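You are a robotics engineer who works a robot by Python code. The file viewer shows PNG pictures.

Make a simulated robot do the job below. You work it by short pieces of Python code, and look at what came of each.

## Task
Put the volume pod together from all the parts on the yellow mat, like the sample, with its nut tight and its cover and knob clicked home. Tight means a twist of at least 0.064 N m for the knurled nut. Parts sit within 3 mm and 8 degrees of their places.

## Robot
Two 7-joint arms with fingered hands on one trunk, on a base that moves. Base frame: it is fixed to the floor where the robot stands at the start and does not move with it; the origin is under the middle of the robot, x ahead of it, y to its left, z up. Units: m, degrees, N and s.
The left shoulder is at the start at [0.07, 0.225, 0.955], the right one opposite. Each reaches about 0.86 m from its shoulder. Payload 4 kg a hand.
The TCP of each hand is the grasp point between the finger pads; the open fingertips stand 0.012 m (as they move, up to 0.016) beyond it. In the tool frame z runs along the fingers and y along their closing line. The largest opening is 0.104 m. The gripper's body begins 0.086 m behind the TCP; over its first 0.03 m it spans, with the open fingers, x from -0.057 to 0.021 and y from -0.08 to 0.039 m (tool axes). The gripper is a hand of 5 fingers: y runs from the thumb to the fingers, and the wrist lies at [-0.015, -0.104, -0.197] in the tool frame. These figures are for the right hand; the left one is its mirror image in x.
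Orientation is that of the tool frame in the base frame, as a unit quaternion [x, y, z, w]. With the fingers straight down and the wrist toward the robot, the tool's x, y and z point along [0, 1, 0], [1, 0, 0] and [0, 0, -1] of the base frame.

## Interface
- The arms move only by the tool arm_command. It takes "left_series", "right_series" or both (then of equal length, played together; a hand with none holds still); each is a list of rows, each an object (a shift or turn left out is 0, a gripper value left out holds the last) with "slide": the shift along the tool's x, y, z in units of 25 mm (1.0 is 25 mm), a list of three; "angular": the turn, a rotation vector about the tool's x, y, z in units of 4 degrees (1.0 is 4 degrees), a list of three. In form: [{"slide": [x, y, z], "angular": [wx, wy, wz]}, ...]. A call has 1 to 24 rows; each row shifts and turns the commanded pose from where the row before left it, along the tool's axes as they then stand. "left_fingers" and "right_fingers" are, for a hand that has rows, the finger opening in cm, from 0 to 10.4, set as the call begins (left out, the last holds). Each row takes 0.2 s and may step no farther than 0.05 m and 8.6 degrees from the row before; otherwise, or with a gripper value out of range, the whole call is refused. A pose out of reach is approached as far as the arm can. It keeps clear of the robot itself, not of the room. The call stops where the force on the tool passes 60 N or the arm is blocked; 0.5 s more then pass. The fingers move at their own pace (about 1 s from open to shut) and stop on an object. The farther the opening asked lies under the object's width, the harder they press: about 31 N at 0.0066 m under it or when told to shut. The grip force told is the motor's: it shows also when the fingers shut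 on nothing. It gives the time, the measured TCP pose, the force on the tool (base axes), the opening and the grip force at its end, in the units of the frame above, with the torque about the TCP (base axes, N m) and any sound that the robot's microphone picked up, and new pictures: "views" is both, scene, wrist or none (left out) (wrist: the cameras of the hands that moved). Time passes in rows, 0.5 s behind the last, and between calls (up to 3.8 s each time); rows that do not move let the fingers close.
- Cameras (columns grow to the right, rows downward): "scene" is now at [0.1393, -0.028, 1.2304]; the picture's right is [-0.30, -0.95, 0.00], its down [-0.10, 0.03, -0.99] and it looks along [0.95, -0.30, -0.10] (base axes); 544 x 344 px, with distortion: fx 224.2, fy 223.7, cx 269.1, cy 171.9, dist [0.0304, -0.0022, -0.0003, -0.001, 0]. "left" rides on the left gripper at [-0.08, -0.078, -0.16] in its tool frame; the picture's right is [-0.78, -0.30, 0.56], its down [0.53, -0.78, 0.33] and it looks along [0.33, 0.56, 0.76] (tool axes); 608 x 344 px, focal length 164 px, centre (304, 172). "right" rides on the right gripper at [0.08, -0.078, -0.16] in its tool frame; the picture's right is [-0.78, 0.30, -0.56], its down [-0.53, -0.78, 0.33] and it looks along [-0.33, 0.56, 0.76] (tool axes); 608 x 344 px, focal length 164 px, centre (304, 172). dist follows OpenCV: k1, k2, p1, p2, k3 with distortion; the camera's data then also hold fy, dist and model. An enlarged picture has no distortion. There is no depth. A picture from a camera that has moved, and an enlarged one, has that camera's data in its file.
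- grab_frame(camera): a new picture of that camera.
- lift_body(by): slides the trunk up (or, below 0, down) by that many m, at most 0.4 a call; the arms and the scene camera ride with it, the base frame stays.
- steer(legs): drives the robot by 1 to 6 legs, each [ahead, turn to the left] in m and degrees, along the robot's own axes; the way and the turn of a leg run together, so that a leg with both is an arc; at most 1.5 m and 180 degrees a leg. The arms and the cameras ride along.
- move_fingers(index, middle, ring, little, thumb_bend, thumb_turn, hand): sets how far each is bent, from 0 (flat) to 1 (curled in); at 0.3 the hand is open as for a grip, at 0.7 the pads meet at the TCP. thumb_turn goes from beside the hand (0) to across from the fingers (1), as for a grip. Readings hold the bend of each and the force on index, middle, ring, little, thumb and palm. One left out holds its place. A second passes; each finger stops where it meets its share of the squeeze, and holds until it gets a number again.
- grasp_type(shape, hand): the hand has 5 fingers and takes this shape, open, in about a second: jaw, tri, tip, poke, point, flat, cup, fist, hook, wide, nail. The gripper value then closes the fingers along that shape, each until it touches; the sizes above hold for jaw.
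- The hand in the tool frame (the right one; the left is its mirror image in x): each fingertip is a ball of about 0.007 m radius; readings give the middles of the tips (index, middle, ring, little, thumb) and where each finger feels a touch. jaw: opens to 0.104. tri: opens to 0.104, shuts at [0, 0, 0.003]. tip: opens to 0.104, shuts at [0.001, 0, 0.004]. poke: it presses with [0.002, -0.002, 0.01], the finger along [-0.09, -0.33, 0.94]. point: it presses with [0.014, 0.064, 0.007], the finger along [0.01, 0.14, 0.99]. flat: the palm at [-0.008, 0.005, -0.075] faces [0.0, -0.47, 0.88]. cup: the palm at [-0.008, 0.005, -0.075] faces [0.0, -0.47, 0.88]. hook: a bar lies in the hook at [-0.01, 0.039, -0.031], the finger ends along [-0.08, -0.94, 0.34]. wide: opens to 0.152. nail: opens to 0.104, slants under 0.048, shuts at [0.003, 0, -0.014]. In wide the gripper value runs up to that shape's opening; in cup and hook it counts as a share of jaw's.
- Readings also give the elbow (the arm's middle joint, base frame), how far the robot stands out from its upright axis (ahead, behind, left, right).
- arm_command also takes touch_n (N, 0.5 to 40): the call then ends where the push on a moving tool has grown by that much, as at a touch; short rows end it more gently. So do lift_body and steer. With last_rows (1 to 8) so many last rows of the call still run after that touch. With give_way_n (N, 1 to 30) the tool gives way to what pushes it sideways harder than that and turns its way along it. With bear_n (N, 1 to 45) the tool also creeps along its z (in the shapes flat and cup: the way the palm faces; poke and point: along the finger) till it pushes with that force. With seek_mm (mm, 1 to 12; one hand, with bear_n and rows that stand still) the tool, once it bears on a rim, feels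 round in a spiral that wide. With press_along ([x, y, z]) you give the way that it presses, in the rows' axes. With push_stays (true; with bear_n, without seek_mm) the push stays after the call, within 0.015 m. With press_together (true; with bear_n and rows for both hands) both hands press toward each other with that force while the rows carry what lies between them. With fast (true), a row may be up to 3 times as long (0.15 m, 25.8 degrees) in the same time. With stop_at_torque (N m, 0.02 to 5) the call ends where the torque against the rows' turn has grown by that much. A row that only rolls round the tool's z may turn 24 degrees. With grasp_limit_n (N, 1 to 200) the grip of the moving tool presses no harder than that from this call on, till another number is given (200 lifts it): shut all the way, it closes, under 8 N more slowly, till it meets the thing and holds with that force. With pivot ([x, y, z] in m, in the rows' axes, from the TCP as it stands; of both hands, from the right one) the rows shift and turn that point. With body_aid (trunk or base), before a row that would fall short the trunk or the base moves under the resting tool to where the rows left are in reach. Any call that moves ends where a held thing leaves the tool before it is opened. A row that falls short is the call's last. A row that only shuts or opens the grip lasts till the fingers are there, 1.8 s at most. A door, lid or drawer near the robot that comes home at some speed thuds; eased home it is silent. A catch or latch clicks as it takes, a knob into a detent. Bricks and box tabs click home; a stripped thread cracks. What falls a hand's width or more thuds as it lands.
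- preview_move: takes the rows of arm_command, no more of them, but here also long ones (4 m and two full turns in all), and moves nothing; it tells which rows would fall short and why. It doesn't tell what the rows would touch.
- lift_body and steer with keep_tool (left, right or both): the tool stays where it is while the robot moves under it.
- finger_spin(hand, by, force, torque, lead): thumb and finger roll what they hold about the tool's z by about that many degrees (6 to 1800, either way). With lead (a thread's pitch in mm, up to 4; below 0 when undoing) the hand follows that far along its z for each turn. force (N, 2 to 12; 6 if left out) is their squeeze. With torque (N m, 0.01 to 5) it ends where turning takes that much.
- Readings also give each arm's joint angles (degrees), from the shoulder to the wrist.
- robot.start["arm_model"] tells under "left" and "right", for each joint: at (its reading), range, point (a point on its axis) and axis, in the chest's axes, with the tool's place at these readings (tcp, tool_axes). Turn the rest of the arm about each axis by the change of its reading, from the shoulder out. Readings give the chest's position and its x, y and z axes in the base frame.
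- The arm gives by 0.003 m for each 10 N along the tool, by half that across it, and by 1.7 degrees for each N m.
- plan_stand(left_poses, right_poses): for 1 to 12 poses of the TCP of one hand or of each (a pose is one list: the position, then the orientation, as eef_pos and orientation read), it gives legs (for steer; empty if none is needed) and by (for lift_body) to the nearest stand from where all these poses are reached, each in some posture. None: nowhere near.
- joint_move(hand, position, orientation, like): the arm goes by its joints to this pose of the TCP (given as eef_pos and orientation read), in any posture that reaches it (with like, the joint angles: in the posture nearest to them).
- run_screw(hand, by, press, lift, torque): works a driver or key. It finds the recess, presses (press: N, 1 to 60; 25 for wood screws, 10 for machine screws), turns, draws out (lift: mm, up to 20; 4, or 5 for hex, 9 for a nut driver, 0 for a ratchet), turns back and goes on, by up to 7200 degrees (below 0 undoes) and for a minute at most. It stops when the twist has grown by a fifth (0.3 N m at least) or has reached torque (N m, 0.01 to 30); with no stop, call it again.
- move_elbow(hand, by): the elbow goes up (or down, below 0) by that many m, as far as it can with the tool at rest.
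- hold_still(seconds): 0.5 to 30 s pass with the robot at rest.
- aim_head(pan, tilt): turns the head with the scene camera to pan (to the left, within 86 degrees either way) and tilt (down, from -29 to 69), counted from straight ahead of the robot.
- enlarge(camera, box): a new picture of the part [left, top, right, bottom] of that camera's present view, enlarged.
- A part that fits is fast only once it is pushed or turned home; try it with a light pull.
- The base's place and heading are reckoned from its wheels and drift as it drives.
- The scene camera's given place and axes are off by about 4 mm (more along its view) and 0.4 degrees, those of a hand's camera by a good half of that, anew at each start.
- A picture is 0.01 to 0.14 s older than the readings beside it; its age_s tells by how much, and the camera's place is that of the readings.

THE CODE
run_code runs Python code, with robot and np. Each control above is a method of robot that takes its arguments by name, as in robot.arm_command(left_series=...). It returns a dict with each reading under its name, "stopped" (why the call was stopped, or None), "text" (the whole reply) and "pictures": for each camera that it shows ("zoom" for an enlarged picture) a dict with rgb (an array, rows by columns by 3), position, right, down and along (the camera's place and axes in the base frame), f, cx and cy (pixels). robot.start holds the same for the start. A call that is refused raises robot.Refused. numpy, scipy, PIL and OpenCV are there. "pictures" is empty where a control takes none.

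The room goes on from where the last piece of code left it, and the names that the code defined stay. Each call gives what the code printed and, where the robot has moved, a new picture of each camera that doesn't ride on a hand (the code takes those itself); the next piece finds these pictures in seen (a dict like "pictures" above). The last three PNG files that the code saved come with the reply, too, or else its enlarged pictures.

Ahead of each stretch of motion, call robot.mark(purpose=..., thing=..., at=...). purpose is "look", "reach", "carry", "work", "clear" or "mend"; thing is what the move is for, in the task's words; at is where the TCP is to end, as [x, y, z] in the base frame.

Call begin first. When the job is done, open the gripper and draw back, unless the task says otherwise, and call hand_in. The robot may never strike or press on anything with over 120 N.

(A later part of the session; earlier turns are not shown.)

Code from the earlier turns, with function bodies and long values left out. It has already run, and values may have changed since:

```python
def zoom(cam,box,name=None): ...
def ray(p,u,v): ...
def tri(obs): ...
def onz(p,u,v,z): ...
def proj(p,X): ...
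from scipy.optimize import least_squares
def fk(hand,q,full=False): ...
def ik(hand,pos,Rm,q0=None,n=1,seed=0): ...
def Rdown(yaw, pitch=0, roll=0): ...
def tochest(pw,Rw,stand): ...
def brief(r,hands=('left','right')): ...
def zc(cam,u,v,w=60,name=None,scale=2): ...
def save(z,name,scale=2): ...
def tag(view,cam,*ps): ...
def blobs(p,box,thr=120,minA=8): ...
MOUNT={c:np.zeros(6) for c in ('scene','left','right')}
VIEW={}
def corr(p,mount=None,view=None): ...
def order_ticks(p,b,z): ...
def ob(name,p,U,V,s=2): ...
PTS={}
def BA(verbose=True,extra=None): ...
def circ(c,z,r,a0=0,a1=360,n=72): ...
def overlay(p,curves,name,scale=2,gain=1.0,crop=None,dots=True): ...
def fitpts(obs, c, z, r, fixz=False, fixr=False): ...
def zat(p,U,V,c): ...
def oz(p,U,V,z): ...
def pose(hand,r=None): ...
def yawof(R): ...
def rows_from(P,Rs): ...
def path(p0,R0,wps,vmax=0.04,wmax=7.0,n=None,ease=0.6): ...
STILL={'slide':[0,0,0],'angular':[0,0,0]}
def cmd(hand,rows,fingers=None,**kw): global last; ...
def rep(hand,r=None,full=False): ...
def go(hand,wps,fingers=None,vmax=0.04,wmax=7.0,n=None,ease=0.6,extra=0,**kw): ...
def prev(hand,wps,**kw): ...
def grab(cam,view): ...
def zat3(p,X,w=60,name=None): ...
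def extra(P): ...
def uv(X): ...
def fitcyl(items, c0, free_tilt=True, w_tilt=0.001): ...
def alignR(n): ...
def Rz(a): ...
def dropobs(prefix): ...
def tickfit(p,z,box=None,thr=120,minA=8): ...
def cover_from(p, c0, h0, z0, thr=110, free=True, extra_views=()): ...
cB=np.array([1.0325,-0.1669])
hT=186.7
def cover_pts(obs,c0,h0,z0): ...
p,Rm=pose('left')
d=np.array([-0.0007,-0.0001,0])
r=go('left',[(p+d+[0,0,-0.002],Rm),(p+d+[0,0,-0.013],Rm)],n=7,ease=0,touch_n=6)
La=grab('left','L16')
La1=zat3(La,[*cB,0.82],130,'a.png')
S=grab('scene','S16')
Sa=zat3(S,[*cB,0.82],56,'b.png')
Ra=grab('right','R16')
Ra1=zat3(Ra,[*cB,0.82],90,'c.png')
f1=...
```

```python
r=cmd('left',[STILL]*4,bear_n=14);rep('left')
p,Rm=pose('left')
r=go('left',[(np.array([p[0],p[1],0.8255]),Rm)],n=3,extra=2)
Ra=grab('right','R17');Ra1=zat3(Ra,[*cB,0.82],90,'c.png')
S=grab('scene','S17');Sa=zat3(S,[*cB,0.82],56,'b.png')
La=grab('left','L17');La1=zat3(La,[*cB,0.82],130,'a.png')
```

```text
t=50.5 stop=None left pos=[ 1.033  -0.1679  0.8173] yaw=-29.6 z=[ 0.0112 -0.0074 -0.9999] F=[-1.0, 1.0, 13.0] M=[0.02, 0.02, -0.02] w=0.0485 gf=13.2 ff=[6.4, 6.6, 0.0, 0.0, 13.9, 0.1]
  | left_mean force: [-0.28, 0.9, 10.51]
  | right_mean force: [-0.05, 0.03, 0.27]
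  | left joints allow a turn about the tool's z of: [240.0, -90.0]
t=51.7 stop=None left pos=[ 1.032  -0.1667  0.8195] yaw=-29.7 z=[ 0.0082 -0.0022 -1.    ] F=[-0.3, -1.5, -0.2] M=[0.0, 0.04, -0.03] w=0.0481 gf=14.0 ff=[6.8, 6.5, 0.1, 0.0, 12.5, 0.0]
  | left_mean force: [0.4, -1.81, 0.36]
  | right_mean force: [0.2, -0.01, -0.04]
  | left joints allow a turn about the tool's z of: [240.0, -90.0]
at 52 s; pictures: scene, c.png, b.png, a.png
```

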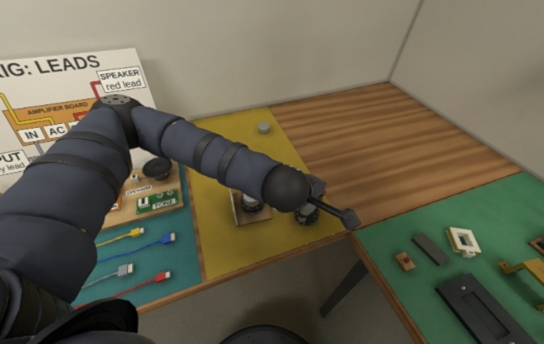

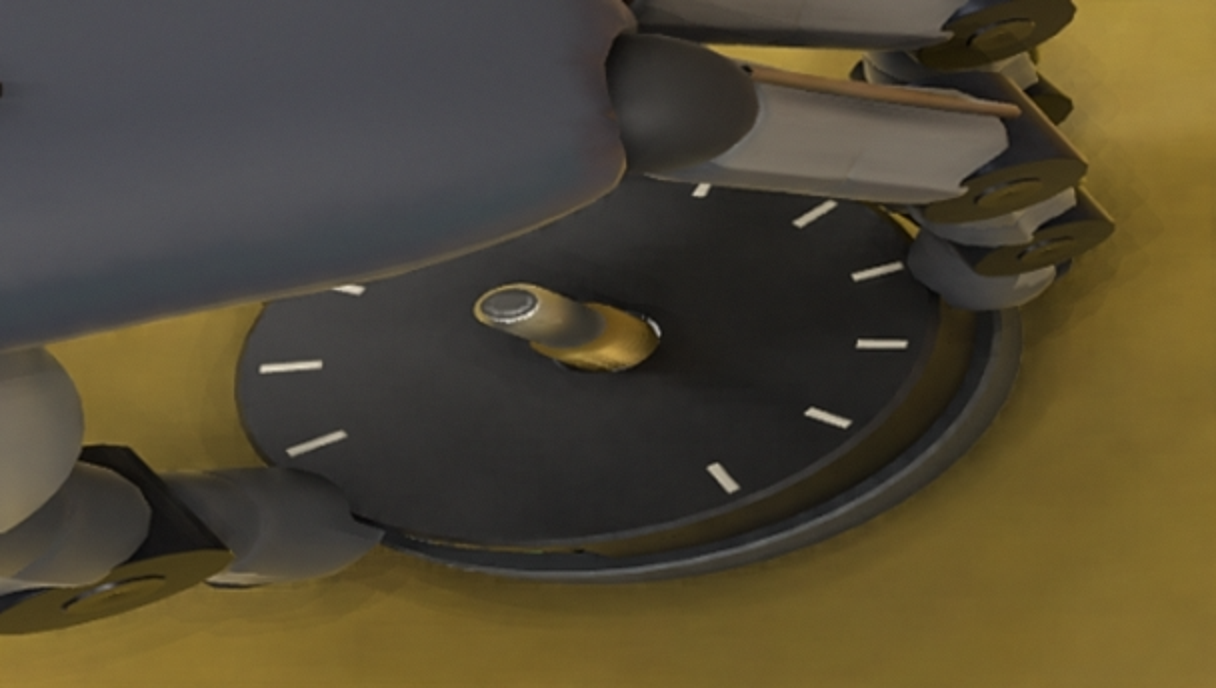

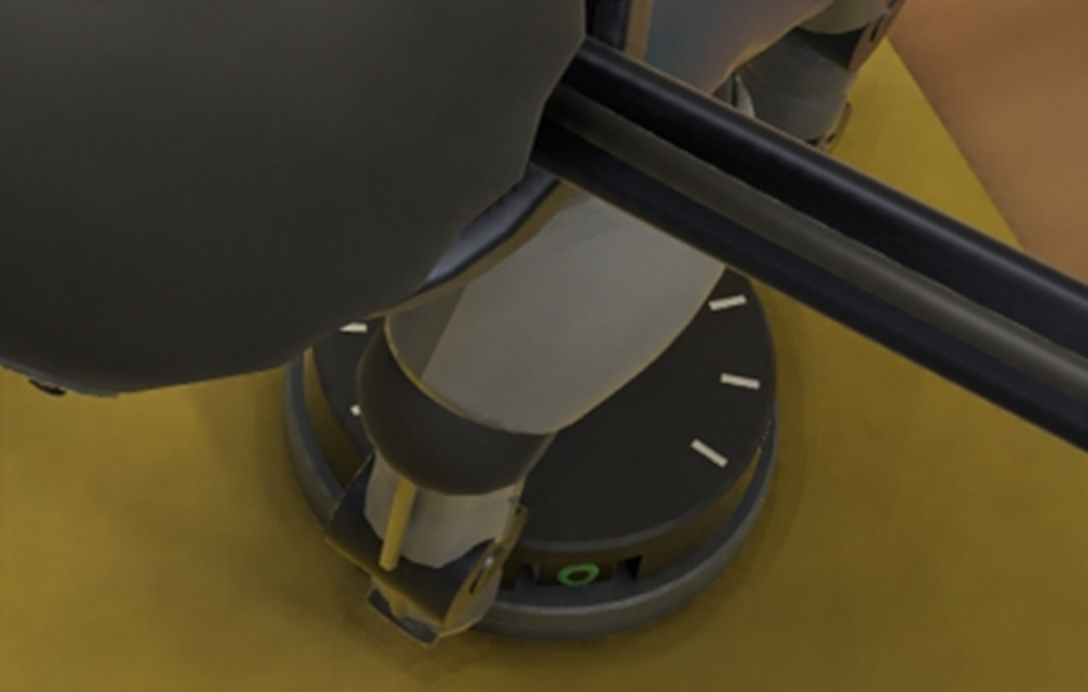

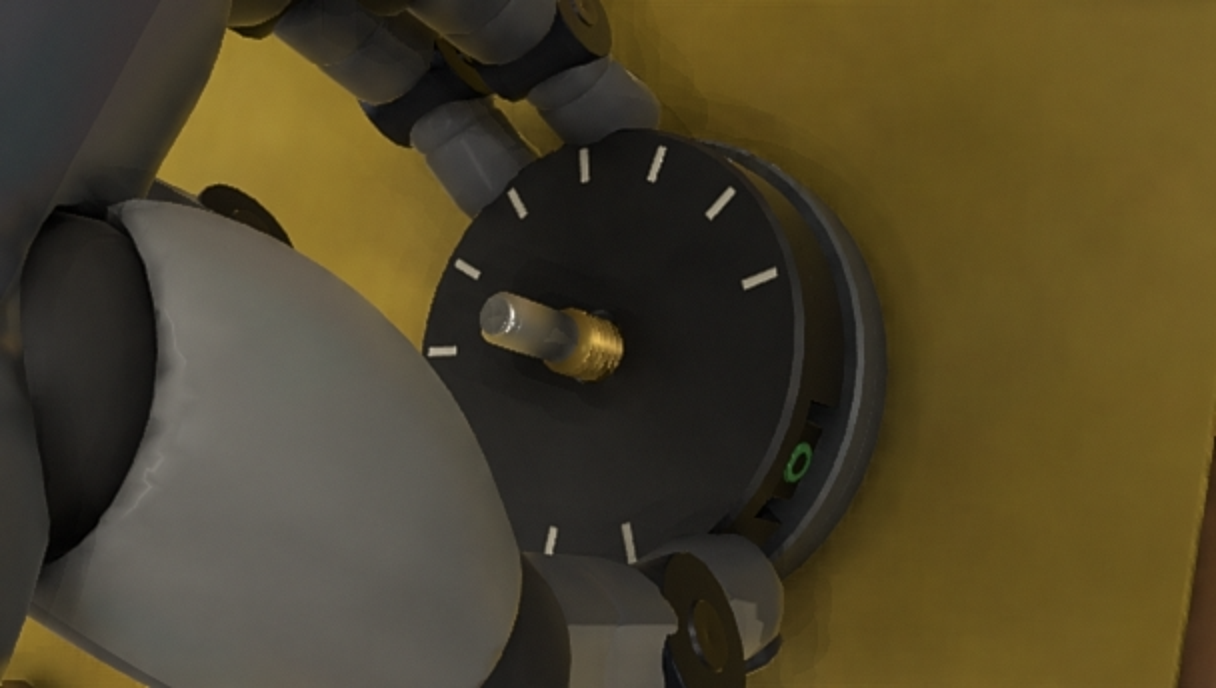

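```python
p,Rm=pose('left')
r=go('left',[(p+[0,0,0.004],Rm)],n=2,extra=2)
Ra=grab('right','R18');Ra1=zat3(Ra,[*cB,0.82],90,'c.png')
S=grab('scene','S18');Sa=zat3(S,[*cB,0.82],56,'b.png')
La=grab('left','L18');La1=zat3(La,[*cB,0.824],130,'a.png')
```

```text
t=52.6 stop=None left pos=[ 1.0323 -0.1681  0.8225] yaw=-29.5 z=[ 0.0082 -0.0022 -1.    ] F=[0.0, 0.4, -2.1] M=[0.02, 0.0, -0.01] w=0.0478 gf=12.9 ff=[6.3, 5.7, 0.0, 0.0, 12.1, 0.1]
  | left_mean force: [-0.38, 0.07, -2.55]
  | right_mean force: [0.18, 0.13, 0.08]
  | left joints allow a turn about the tool's z of: [240.0, -90.0]
at 53 s; pictures: scene, c.png, b.png, a.png
```

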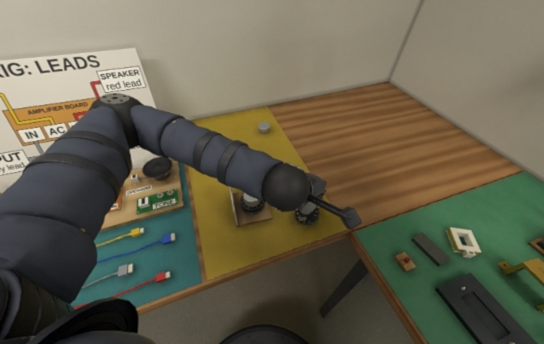

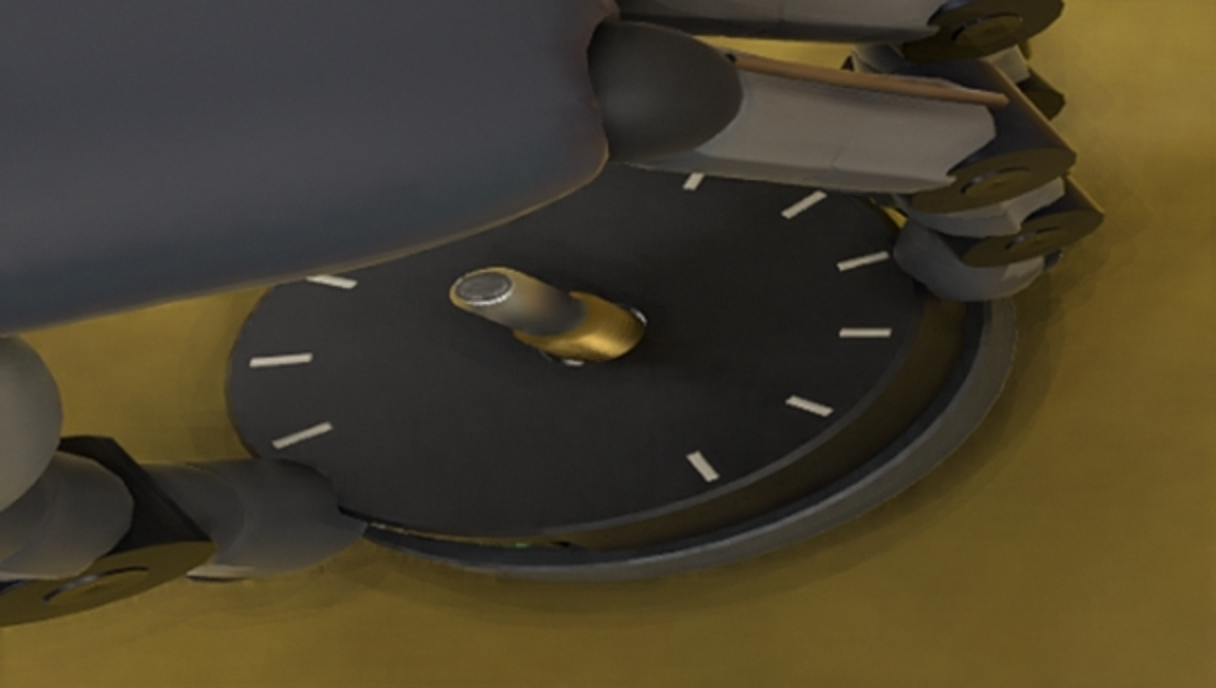

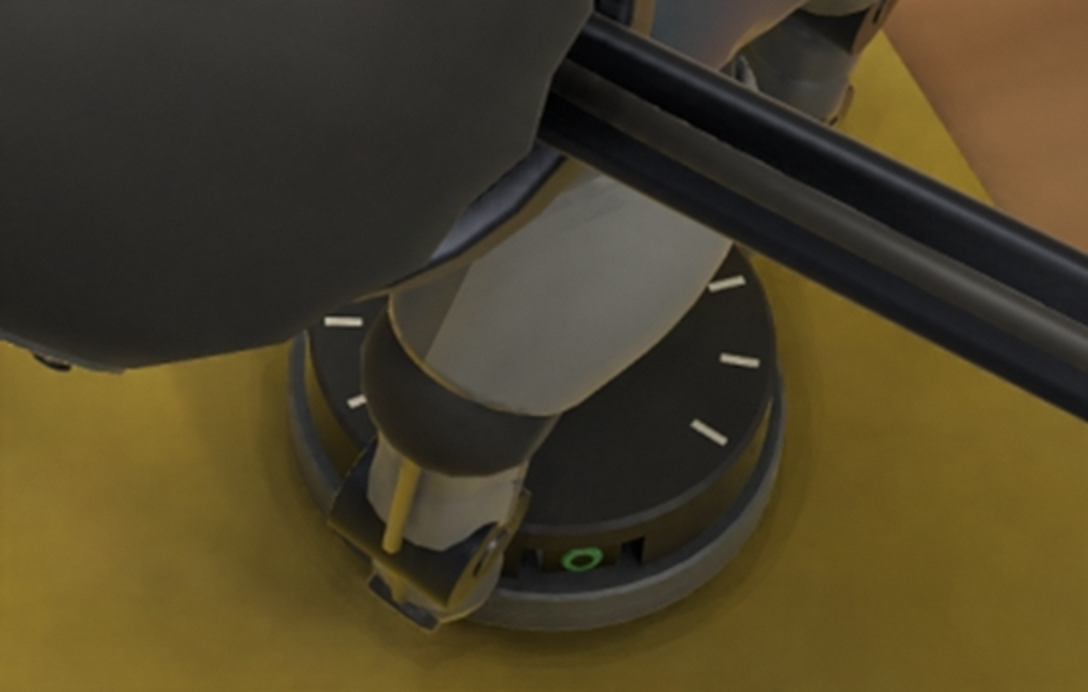

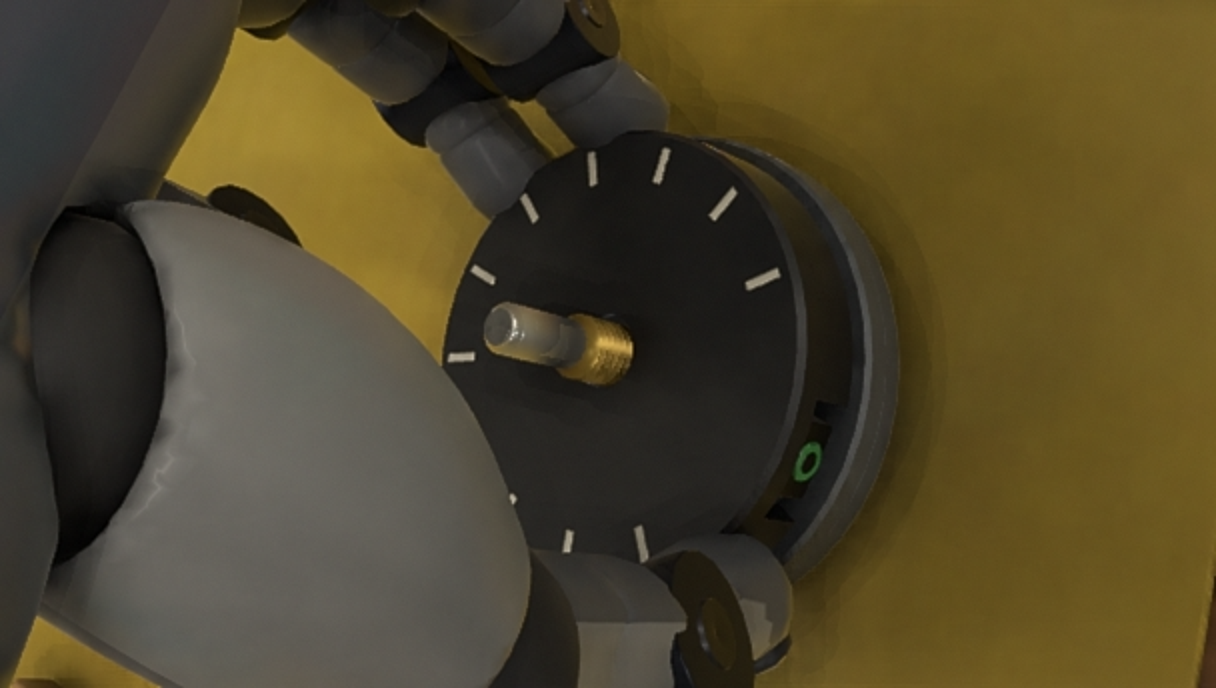

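```python
p,Rm=pose('left')
r=go('left',[(p+[0,0,-0.004],Rm)],n=2,touch_n=3)
p,Rm=pose('left');cN=PTS['nut0'][:2].copy();RN=Rdown(-25);print(PTS['nut0'])
robot.mark(purpose='clear',thing='cover',at=[float(p[0]),float(p[1]),0.86])
rows,_,_=path(p,Rm,[(p+[0.002,0,0.04],Rm)],vmax=0.02)
r=cmd('left',[STILL]+rows,fingers=7.2);rep('left')
robot.mark(purpose='reach',thing='knurled nut',at=[float(cN[0]),float(cN[1]),0.805])
r=go('left',[([1.10,-0.135,0.90],Rdown(-28)),([1.22,0.0,0.895],RN),([*cN,0.85],RN)],vmax=0.04)
last=robot.grasp_type(shape='nail',hand='left');print(last['left_fingertips'],last['left_bend']);rep('left')
La=grab('left','L19');La1=zat3(La,[*cN,0.805],100,'a.png')
Ra=grab('right','R19');Ra1=zat3(Ra,[*cB,0.82],80,'c.png')
S=grab('scene','S19');Sa=zat3(S,[*cB,0.82],50,'b.png')
```

```text
t=53.6 stop=None left pos=[ 1.0321 -0.1674  0.8192] yaw=-29.5 z=[ 0.0082 -0.0022 -1.    ] F=[-0.5, -0.5, -0.9] M=[0.0, -0.01, -0.03] w=0.0478 gf=12.3 ff=[6.3, 5.6, 0.0, 0.1, 11.7, 0.1]
  | left joints allow a turn about the tool's z of: [240.0, -90.0]
[1.2606 0.0871 0.808 ]
t=55.7 stop=None left pos=[ 1.0318 -0.1674  0.8598] yaw=-29.4 z=[ 0.0082 -0.0022 -1.    ] F=[0.4, -0.3, -0.5] M=[-0.04, -0.02, 0.01] w=0.073 gf=0.0 ff=[0.1, 0.0, 0.0, 0.0, 0.0, 0.0]
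  | left joints allow a turn about the tool's z of: [240.0, -90.0]
t=58.5 stop=None left pos=[1.2636 0.0879 0.8508] yaw=-25.3 z=[ 0.0044  0.0004 -1.    ] F=[-0.7, -0.3, 0.0] M=[-0.02, -0.01, 0.02] w=0.073 gf=0.2 ff=[0.1, 0.0, 0.0, 0.0, 0.0, 0.0]
  | left joints allow a turn about the tool's z of: [160.0, -170.0]
[[0.0005, 0.0571, 0.0027], [0.0098, -0.0034, -0.0426], [0.0259, -0.0066, -0.056], [0.0364, -0.0078, -0.0621], [0.0007, -0.0599, 0.0012]] [0.31, 0.9, 0.95, 0.96, 0.35, 0.98]
t=59.4 stop=None left pos=[1.2634 0.0877 0.8509] yaw=-25.3 z=[ 0.0044  0.0004 -1.    ] F=[-0.7, 0.2, 0.0] M=[0.03, 0.03, -0.04] w=0.0959 gf=0.1 ff=[0.0, 0.1, 0.0, 0.0, 0.0, 0.0]
at 60 s; pictures: scene, a.png, c.png, b.png
```

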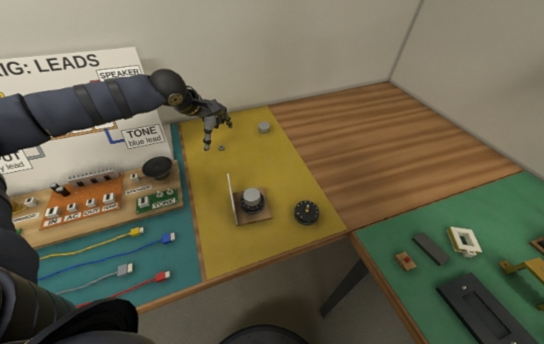

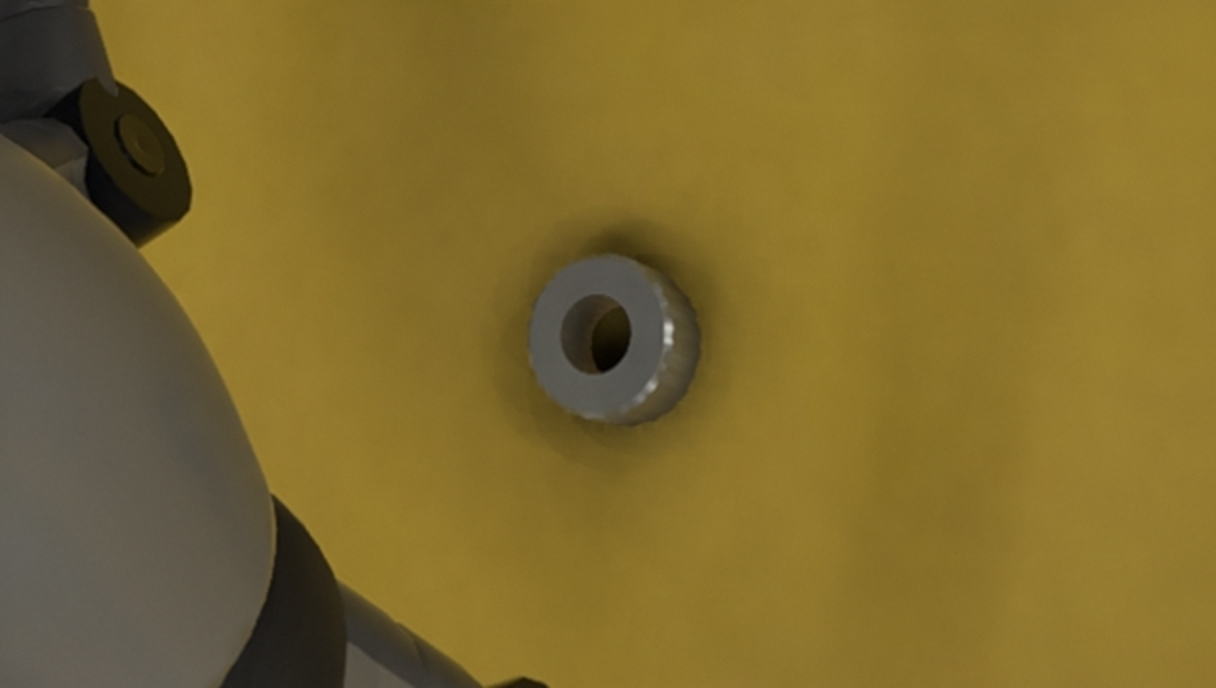

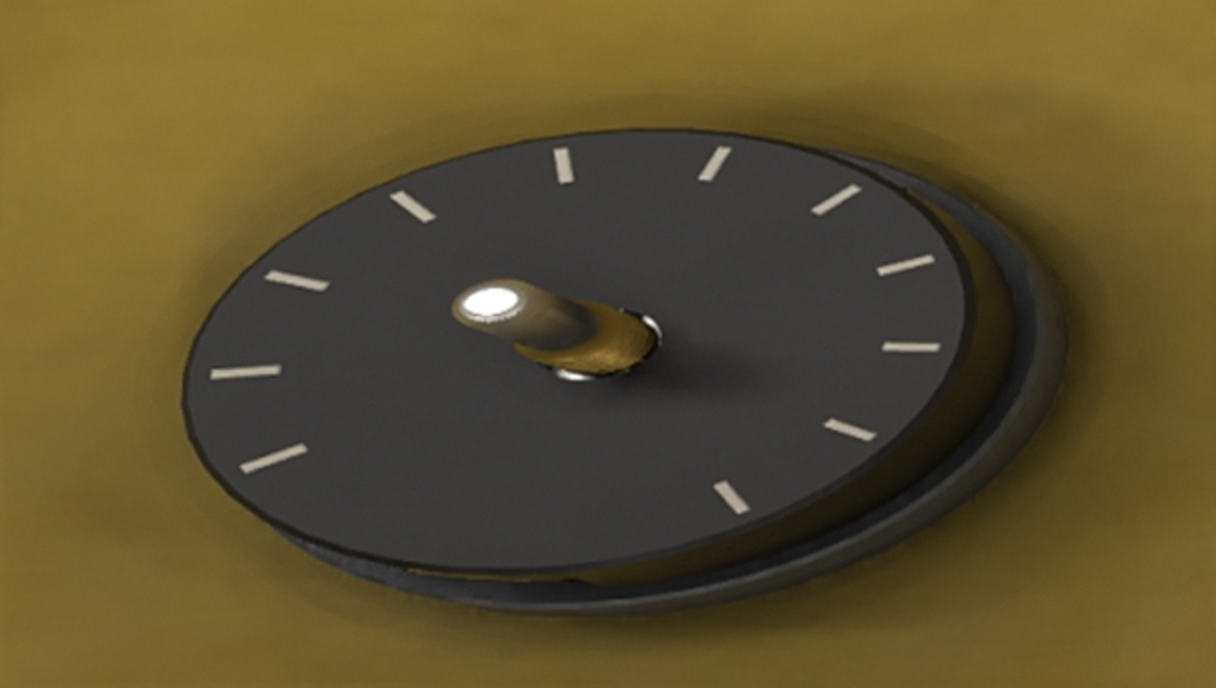

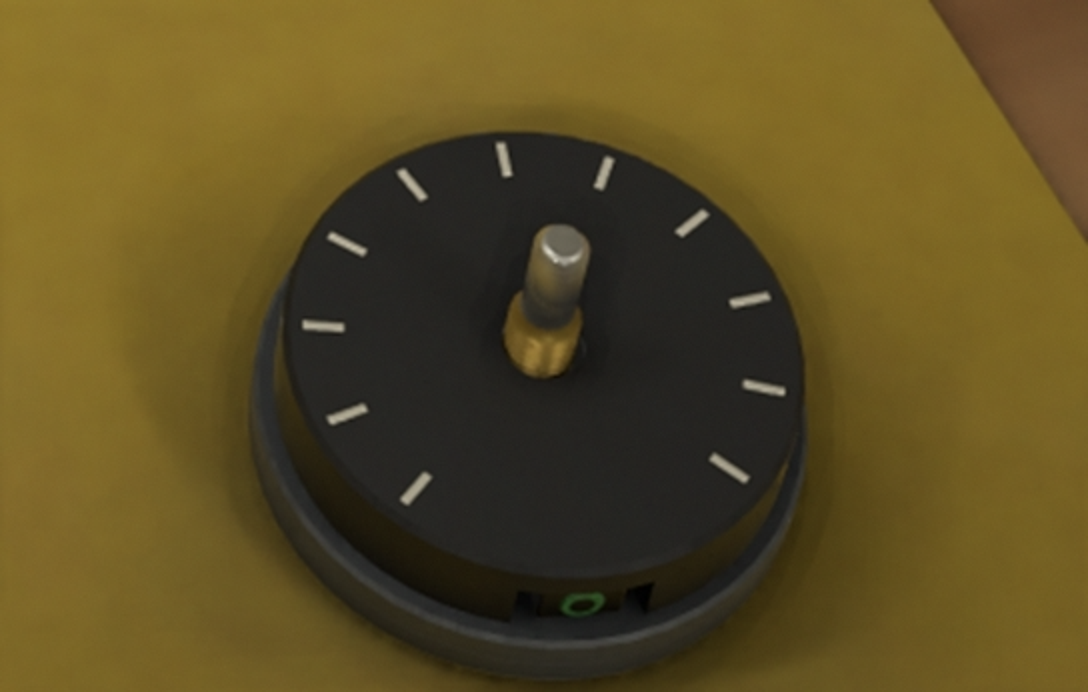

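```python
print(oz(La1,596,334,0.808))
ob('nut0',La1,596,334)
ob('c_sh',Sa,562,241);ob('c_sh',Ra1,490,301)
tS_=[(729,468),(764,388),(750,299),(692,223),(604,173),(504,160),(412,185),(347,244),(323,326),(347,414),(416,489)]
tR_=[(731,497),(850,430),(911,347),(906,265),(836,200),(715,164),(563,165),(413,206),(297,281),(245,372),(274,459)]
for i in (0,3,6,9): ob(f'd{i}',Sa,*tS_[i]);ob(f'd{i}',Ra1,*tR_[i])
BA(False,extra);print(PTS['nut0'],PTS['c_sh'],MOUNT)
fC=cover_pts([(Sa,i,*tS_[i]) for i in range(11)]+[(Ra1,i,*tR_[i]) for i in range(11)],cB,hT,0.82);print(fC)
cN=oz(La1,596,334,PTS['nut0'][2])[:2];print(cN)
r=go('left',[([*cN,0.822],RN)],fingers=2.9,vmax=0.007);print(r['left_fingertips'],r['left_bend'])
La=grab('left','L20');La1=zat3(La,[*cN,0.815],100,'a.png')
S=grab('scene','S20');Sa=zat3(S,[*cN,0.82],45,'b.png')
```

```text
[1.261  0.0866 0.808 ]
[1.2606 0.0869 0.808 ] [ 1.0324 -0.166   0.8407] {'scene': array([ 0.0023,  0.0024, -0.0025, -0.0069,  0.008 ,  0.0047]), 'left': array([ 0.0007, -0.0019,  0.0007, -0.0019, -0.0008, -0.0001]), 'right': array([ 0.    ,  0.0008,  0.0004,  0.0002, -0.0017, -0.0033])}
{'c': array([ 1.0321, -0.1664,  0.821 ]), 'h': np.float64(186.61449520855678), 'n': array([-0.0015,  0.0112,  1.    ]), 'rms': 0.12442994508177856}
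[1.2606 0.0869]
t=61.3 stop=None left pos=[1.2611 0.0847 0.8219] yaw=-25.1 z=[-0.0017 -0.0011 -1.    ] F=[0.3, -0.3, 1.0] M=[-0.01, 0.01, -0.02] w=0.032 gf=6.3 ff=[0.1, 0.1, 0.0, 0.1, 0.0, 0.0]
  | left joints allow a turn about the tool's z of: [170.0, -160.0]
[[-0.0022, 0.022, -0.0127], [0.0084, -0.0046, -0.0473], [0.0259, -0.0066, -0.056], [0.0364, -0.0078, -0.0621], [-0.0015, -0.0252, -0.0148]] [0.7, 0.93, 0.95, 0.96, 0.46, 1.0]
at 61 s; pictures: scene, a.png, b.png
```

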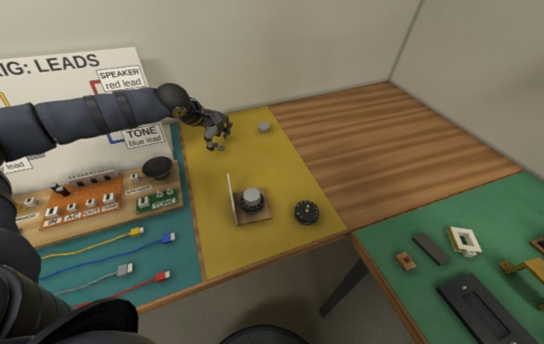

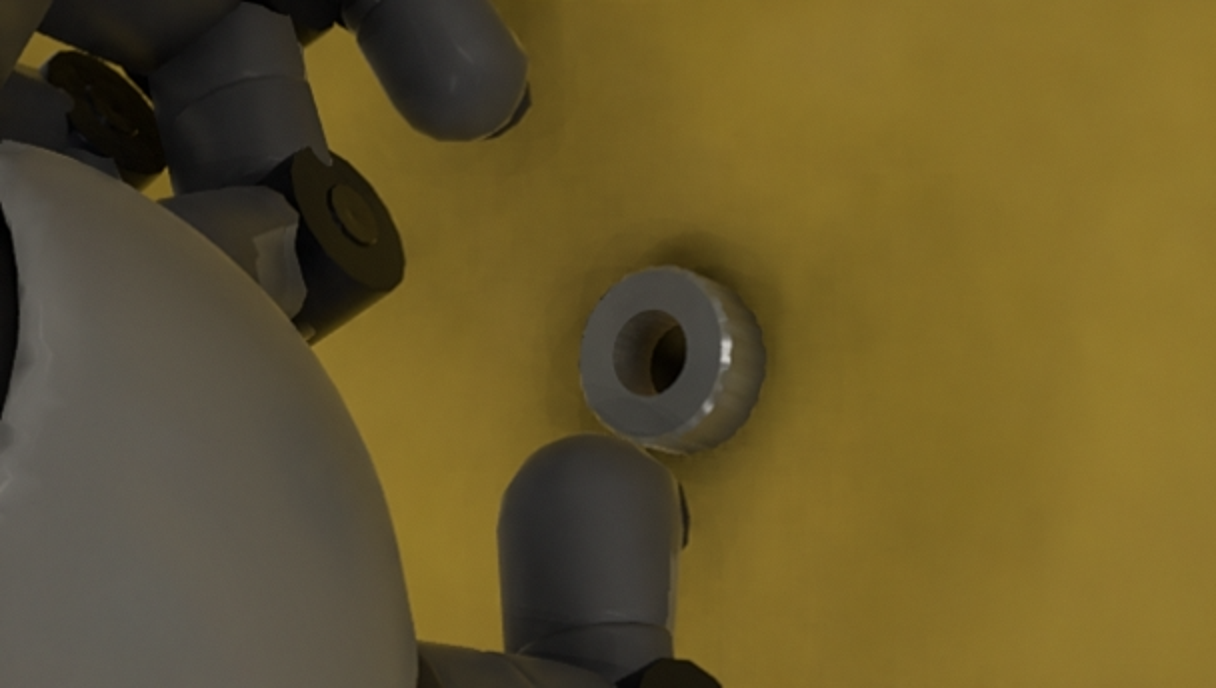

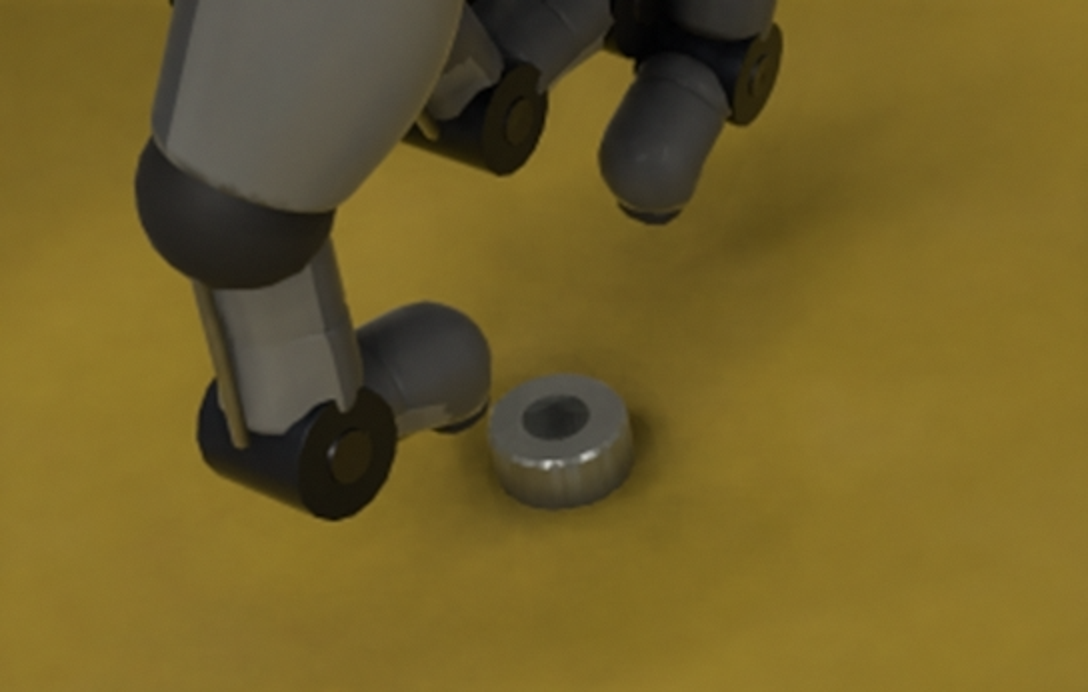

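```python
tI,e1=tri([(corr(La1),452/2,68/2),(corr(Sa),650/2,160/2)]);tT,e2=tri([(corr(La1),590/2,523/2),(corr(Sa),432/2,360/2)]);nt,e3=tri([(corr(La1),649.5/2,352/2),(corr(Sa),555/2,417/2)])
p,Rm=pose('left');print(tI,e1,tT,e2,nt,e3);print(Rm.T@(tI-p),Rm.T@(tT-p),Rm.T@(nt-p),Rm.T@(oz(La1,649.5,352,0.808)-p))
```

```text
[1.2814 0.0738 0.8343] [0.0006123740261460744, 0.0006123740261459235] [1.2377 0.0932 0.8376] [0.00020571198275850071, 0.00020571198275854883] [1.2605 0.0867 0.808 ] [0.00035581937500616095, 0.00035581937500613157]
[-0.0013  0.023  -0.0125] [-0.0022 -0.0248 -0.0157] [ 0.0015 -0.0014  0.0139] [ 0.0012 -0.0012  0.0139]
at 61 s; pictures: none, as the robot has not moved
```

```python
p,Rm=pose('left');d=Rm@np.array([0.0036,-0.0005,0]);d[2]=0
r=go('left',[(p+d+[0,0,-0.012],Rm),(p+d+[0,0,-0.031],Rm)],n=9,ease=0.3,touch_n=2.5);print(r['left_fingertips'],r['left_bend'])
La=grab('left','L21');La1=zat3(La,[*cN,0.806],90,'a.png')
S=grab('scene','S21');Sa=zat3(S,[*cN,0.808],40,'b.png')
p,Rm=pose('left');tips=np.array(last['left_fingertips'])@Rm.T+p;print(tips[[0,4]],tips[[0,4]].mean(0))
```

```text
t=63.9 stop=stopped in row 9 (left hand): the force on the tool changed by as much as was asked; the commanded pose now lies on the row's line, as far along as the tool got left pos=[1.2613 0.0879 0.792 ] yaw=-25.1 z=[-0.0017 -0.0011 -1.    ] F=[-0.5, 0.1, 1.2] M=[0.02, -0.02, 0.0] w=0.0292 gf=0.1 ff=[1.4, 0.1, 0.0, 0.0, 0.0, 0.0]
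  | left joints allow a turn about the tool's z of: [160.0, -160.0]
  | stopped in row 9 (left hand): the force on the tool changed by as much as was asked; the commanded pose now lies on the row's line, as far along as the tool got
[[-0.0026, 0.0206, -0.0138], [0.0085, -0.0037, -0.0466], [0.0259, -0.0066, -0.056], [0.0364, -0.0078, -0.0621], [-0.002, -0.0235, -0.0154]] [0.71, 0.93, 0.95, 0.96, 0.5, 1.0]
[[1.2789 0.0768 0.8058]
 [1.2392 0.0961 0.8074]] [1.259  0.0864 0.8066]
at 64 s; pictures: scene, a.png, b.png
```

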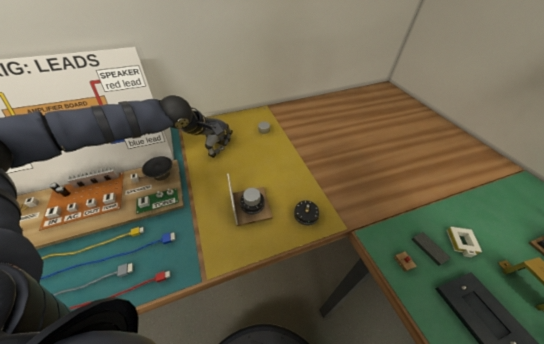

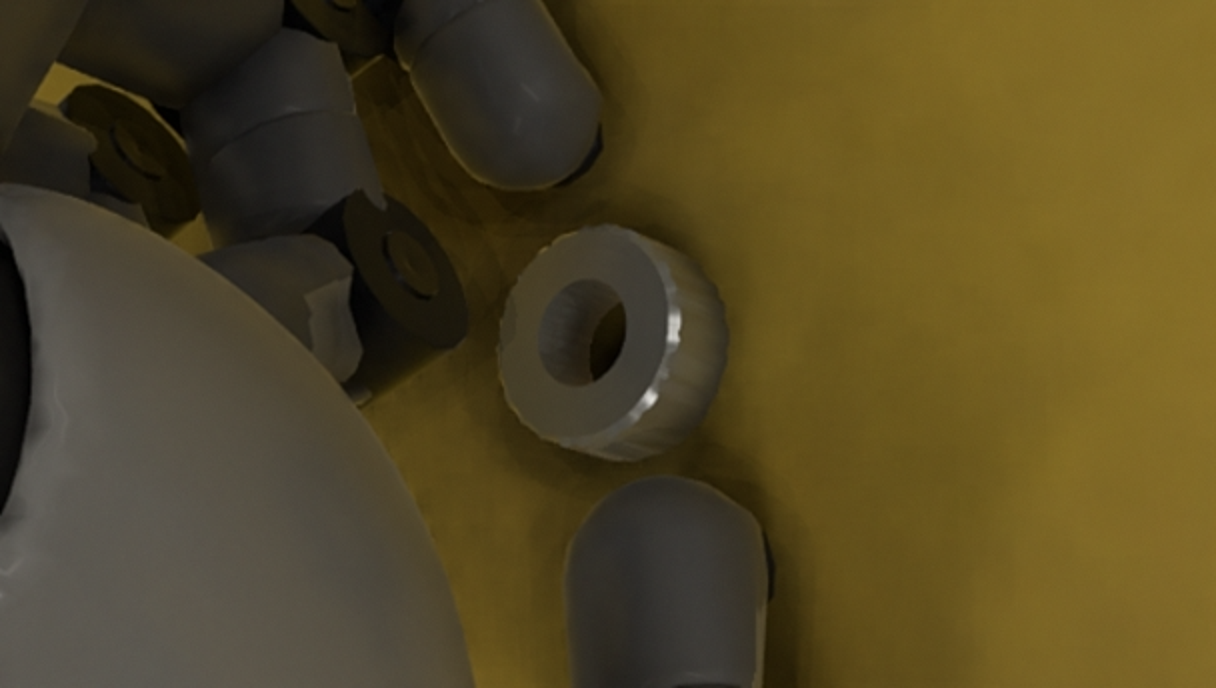

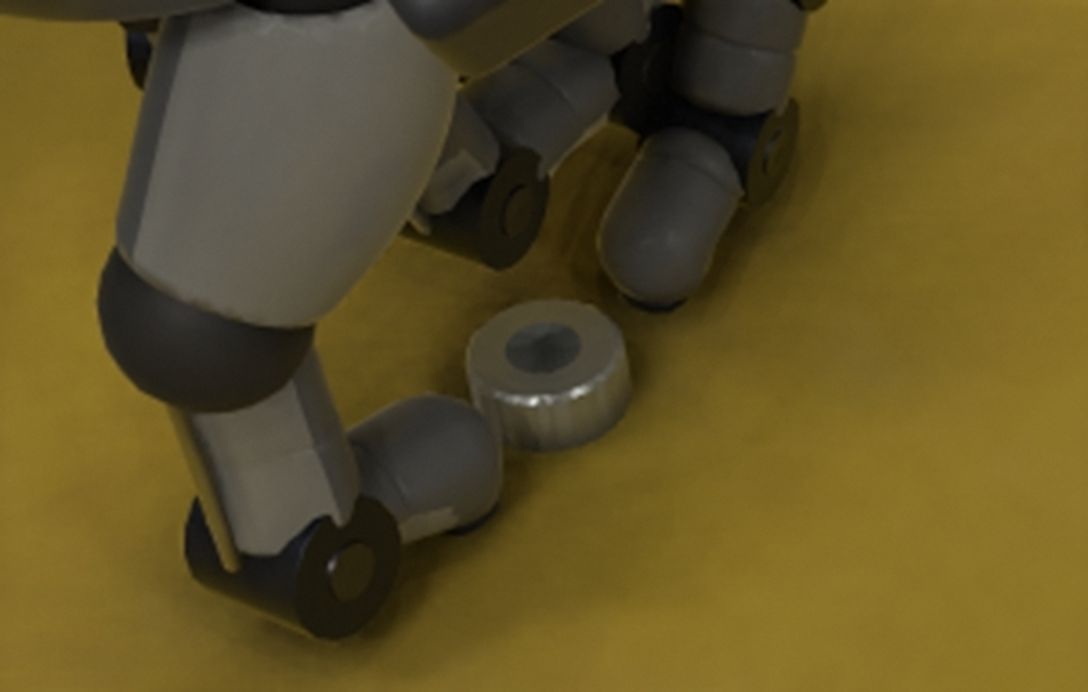

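```python
tI,e1=tri([(corr(La1),520/2,110/2),(corr(Sa),655/2,245/2)]);tT,e2=tri([(corr(La1),666/2,575/2),(corr(Sa),438/2,458/2)]);nt,e3=tri([(corr(La1),582/2,332/2),(corr(Sa),543/2,348/2)])
p,Rm=pose('left');print(tI,e1,tT,e2,nt,e3);print(Rm.T@(tI-p),Rm.T@(tT-p),Rm.T@(nt-p),Rm.T@(oz(La1,582,332,0.808)-p))
```

```text
[1.2865 0.0789 0.8014] [0.0004789748739350215, 0.0004789748739351434] [1.2438 0.0965 0.8057] [0.0001631635741117372, 0.00016316357411160756] [1.2653 0.0885 0.8034] [7.778509754890292e-05, 7.778509754881862e-05]
[ 0.0025  0.0266 -0.0094] [ 0.0003 -0.0195 -0.0137] [ 0.0022  0.0034 -0.0114] [-0.0004  0.001  -0.016 ]
at 64 s; pictures: none, as the robot has not moved
```

```python
r=cmd('left',[STILL]*4,fingers=0,grasp_limit_n=5,bear_n=3);rep('left');print(r['left_fingertips'],r['left_bend'])
La=grab('left','L22');La1=zat3(La,[*cN,0.806],90,'a.png')
S=grab('scene','S22');Sa=zat3(S,[*cN,0.808],40,'b.png')
```

```text
t=65.8 stop=None left pos=[1.2614 0.0876 0.792 ] yaw=-25.1 z=[-0.0017 -0.0011 -1.    ] F=[0.3, 0.3, 3.1] M=[-0.03, 0.0, 0.01] w=0.0128 gf=5.0 ff=[7.7, 0.0, 0.0, 0.0, 5.4, 0.0]
  | left_mean force: [0.94, 0.05, 2.39]
  | right_mean force: [0.16, -0.29, -0.07]
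  | left joints allow a turn about the tool's z of: [160.0, -160.0]
[[-0.0027, 0.0129, -0.0144], [0.0092, -0.0039, -0.0541], [0.0246, -0.0073, -0.0617], [0.0366, -0.008, -0.0682], [-0.001, -0.0162, -0.0148]] [0.74, 0.98, 1.0, 1.0, 0.5, 1.0]
at 66 s; pictures: scene, a.png, b.png
```

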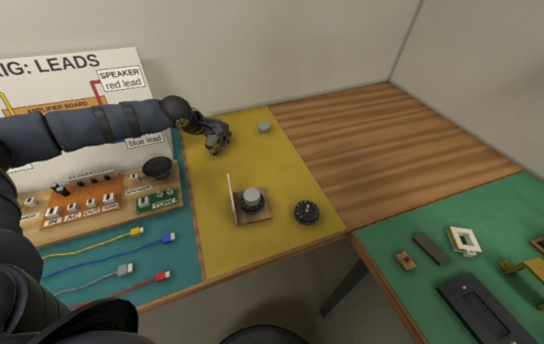

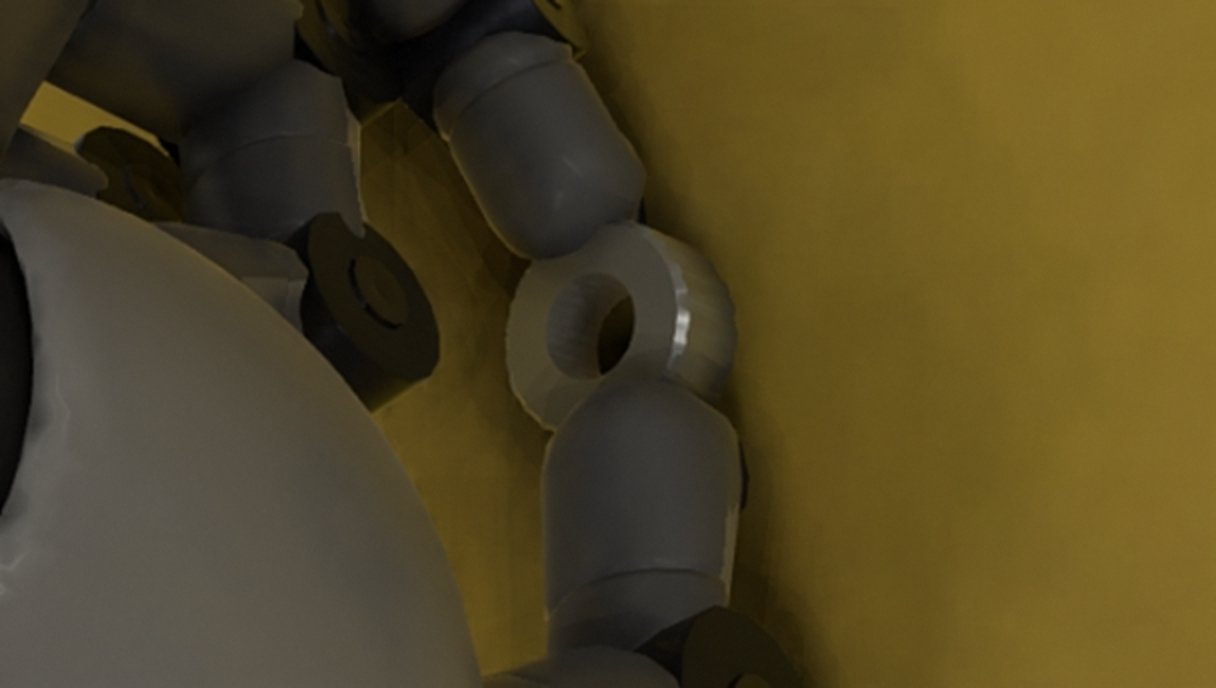

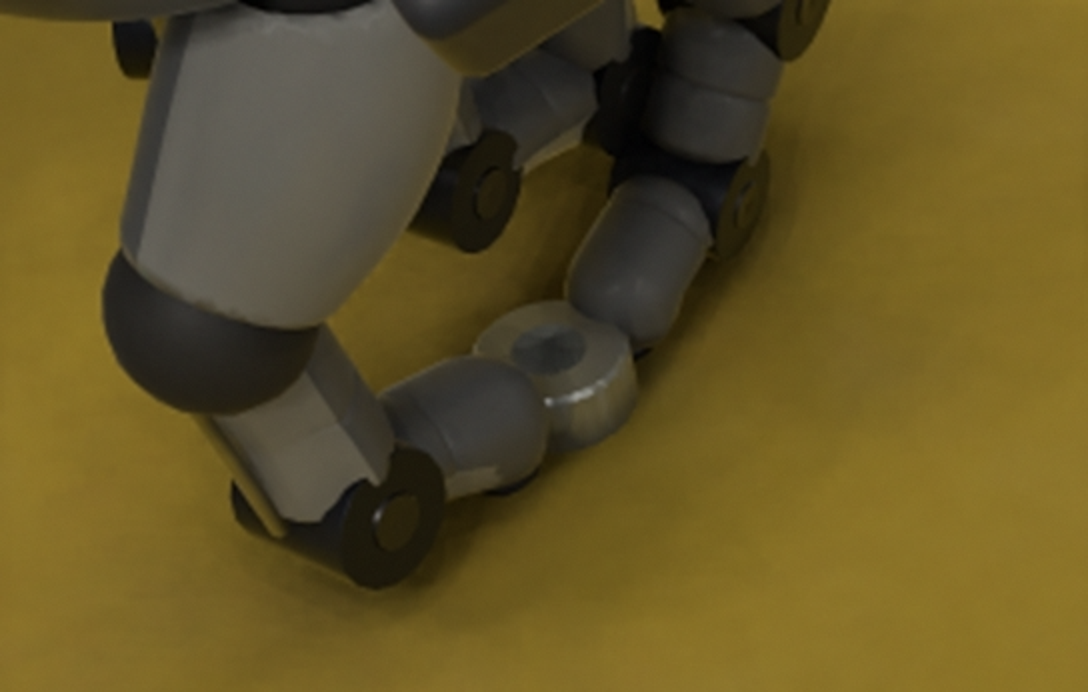

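```python
p,Rm=pose('left');nt_t=Rm.T@(oz(La1,590,326,0.808)-p);print('nut top in tool',nt_t)
o,dd=ray(corr(La1),378/2,290/2);ot=Rm.T@(o-p);dt=Rm.T@dd
for xx in (0.002,0.0,-0.002): print('hub',ot+dt*(xx-ot[0])/dt[0])
cS=np.array([1.0323,-0.1662]);ZC=0.821
RR=Rdown(68,15);pp=np.array([0.014,0.064,0.007]);hd=np.radians(246)
contact=np.r_[cS+0.0215*np.array([np.cos(hd),np.sin(hd)]),ZC]
hov=contact+np.array([0.022*np.cos(hd),0.022*np.sin(hd),0.03]);TR=hov-RR@pp;print(TR)
pr,Rr=pose('right')
rowsR,PR,RsR=path(pr,Rr,[((pr+TR)/2+[-0.01,-0.01,0.01],Rdown(35,9)),(TR,RR)],n=18)
print(robot.preview_move(right_series=rowsR)['text'])
q=np.array(last['right_joint angles']);st=(*last['chest position'][:2],-14.0,last['chest position'][2])
for P_,R_ in list(zip(PR,RsR))[1:]:
    e,q=ik('right',*tochest(P_,R_,st),q0=q)[0]
_,_,Pj=fk('right',q,True);print(e,q,Pj@Rz(-14).T+np.array(last['chest position']))
```

```text
nut top in tool [-0.0009  0.0008 -0.016 ]
hub [ 0.002  -0.     -0.0397]
hub [ 0.     -0.0019 -0.0427]
hub [-0.002  -0.0037 -0.0456]
[ 1.0038 -0.2702  0.8412]
right hand would fall short: row 10, 11, 12, 13, 14, 15, 16, 17, 18 (row 10: joint 7 at its end (1 is at the shoulder); short by 0.026 m and 6.0 degrees; another posture of the arm reaches the last pose; with body_aid the robot looks for a place from which the rows are in reach)
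right fingertips at the last pose, as now bent (base frame): [[1.02, -0.216, 0.854], [1.036, -0.221, 0.853], [1.051, -0.228, 0.857], [1.062, -0.24, 0.875], [0.983, -0.323, 0.825]]
1.4666886268031234 [ 120.9483   44.5092 -147.      119.7124 -164.      -14.7973 -113.4296] [[ 0.6434 -0.244   1.0786]
 [ 0.6264 -0.3119  1.0786]
 [ 0.6684 -0.394   1.1149]
 [ 0.7829 -0.5814  1.1892]
 [ 0.8491 -0.5364  1.1273]
 [ 0.9569 -0.4144  0.9933]
 [ 0.9748 -0.3732  0.9617]]
at 66 s; pictures: scene
```

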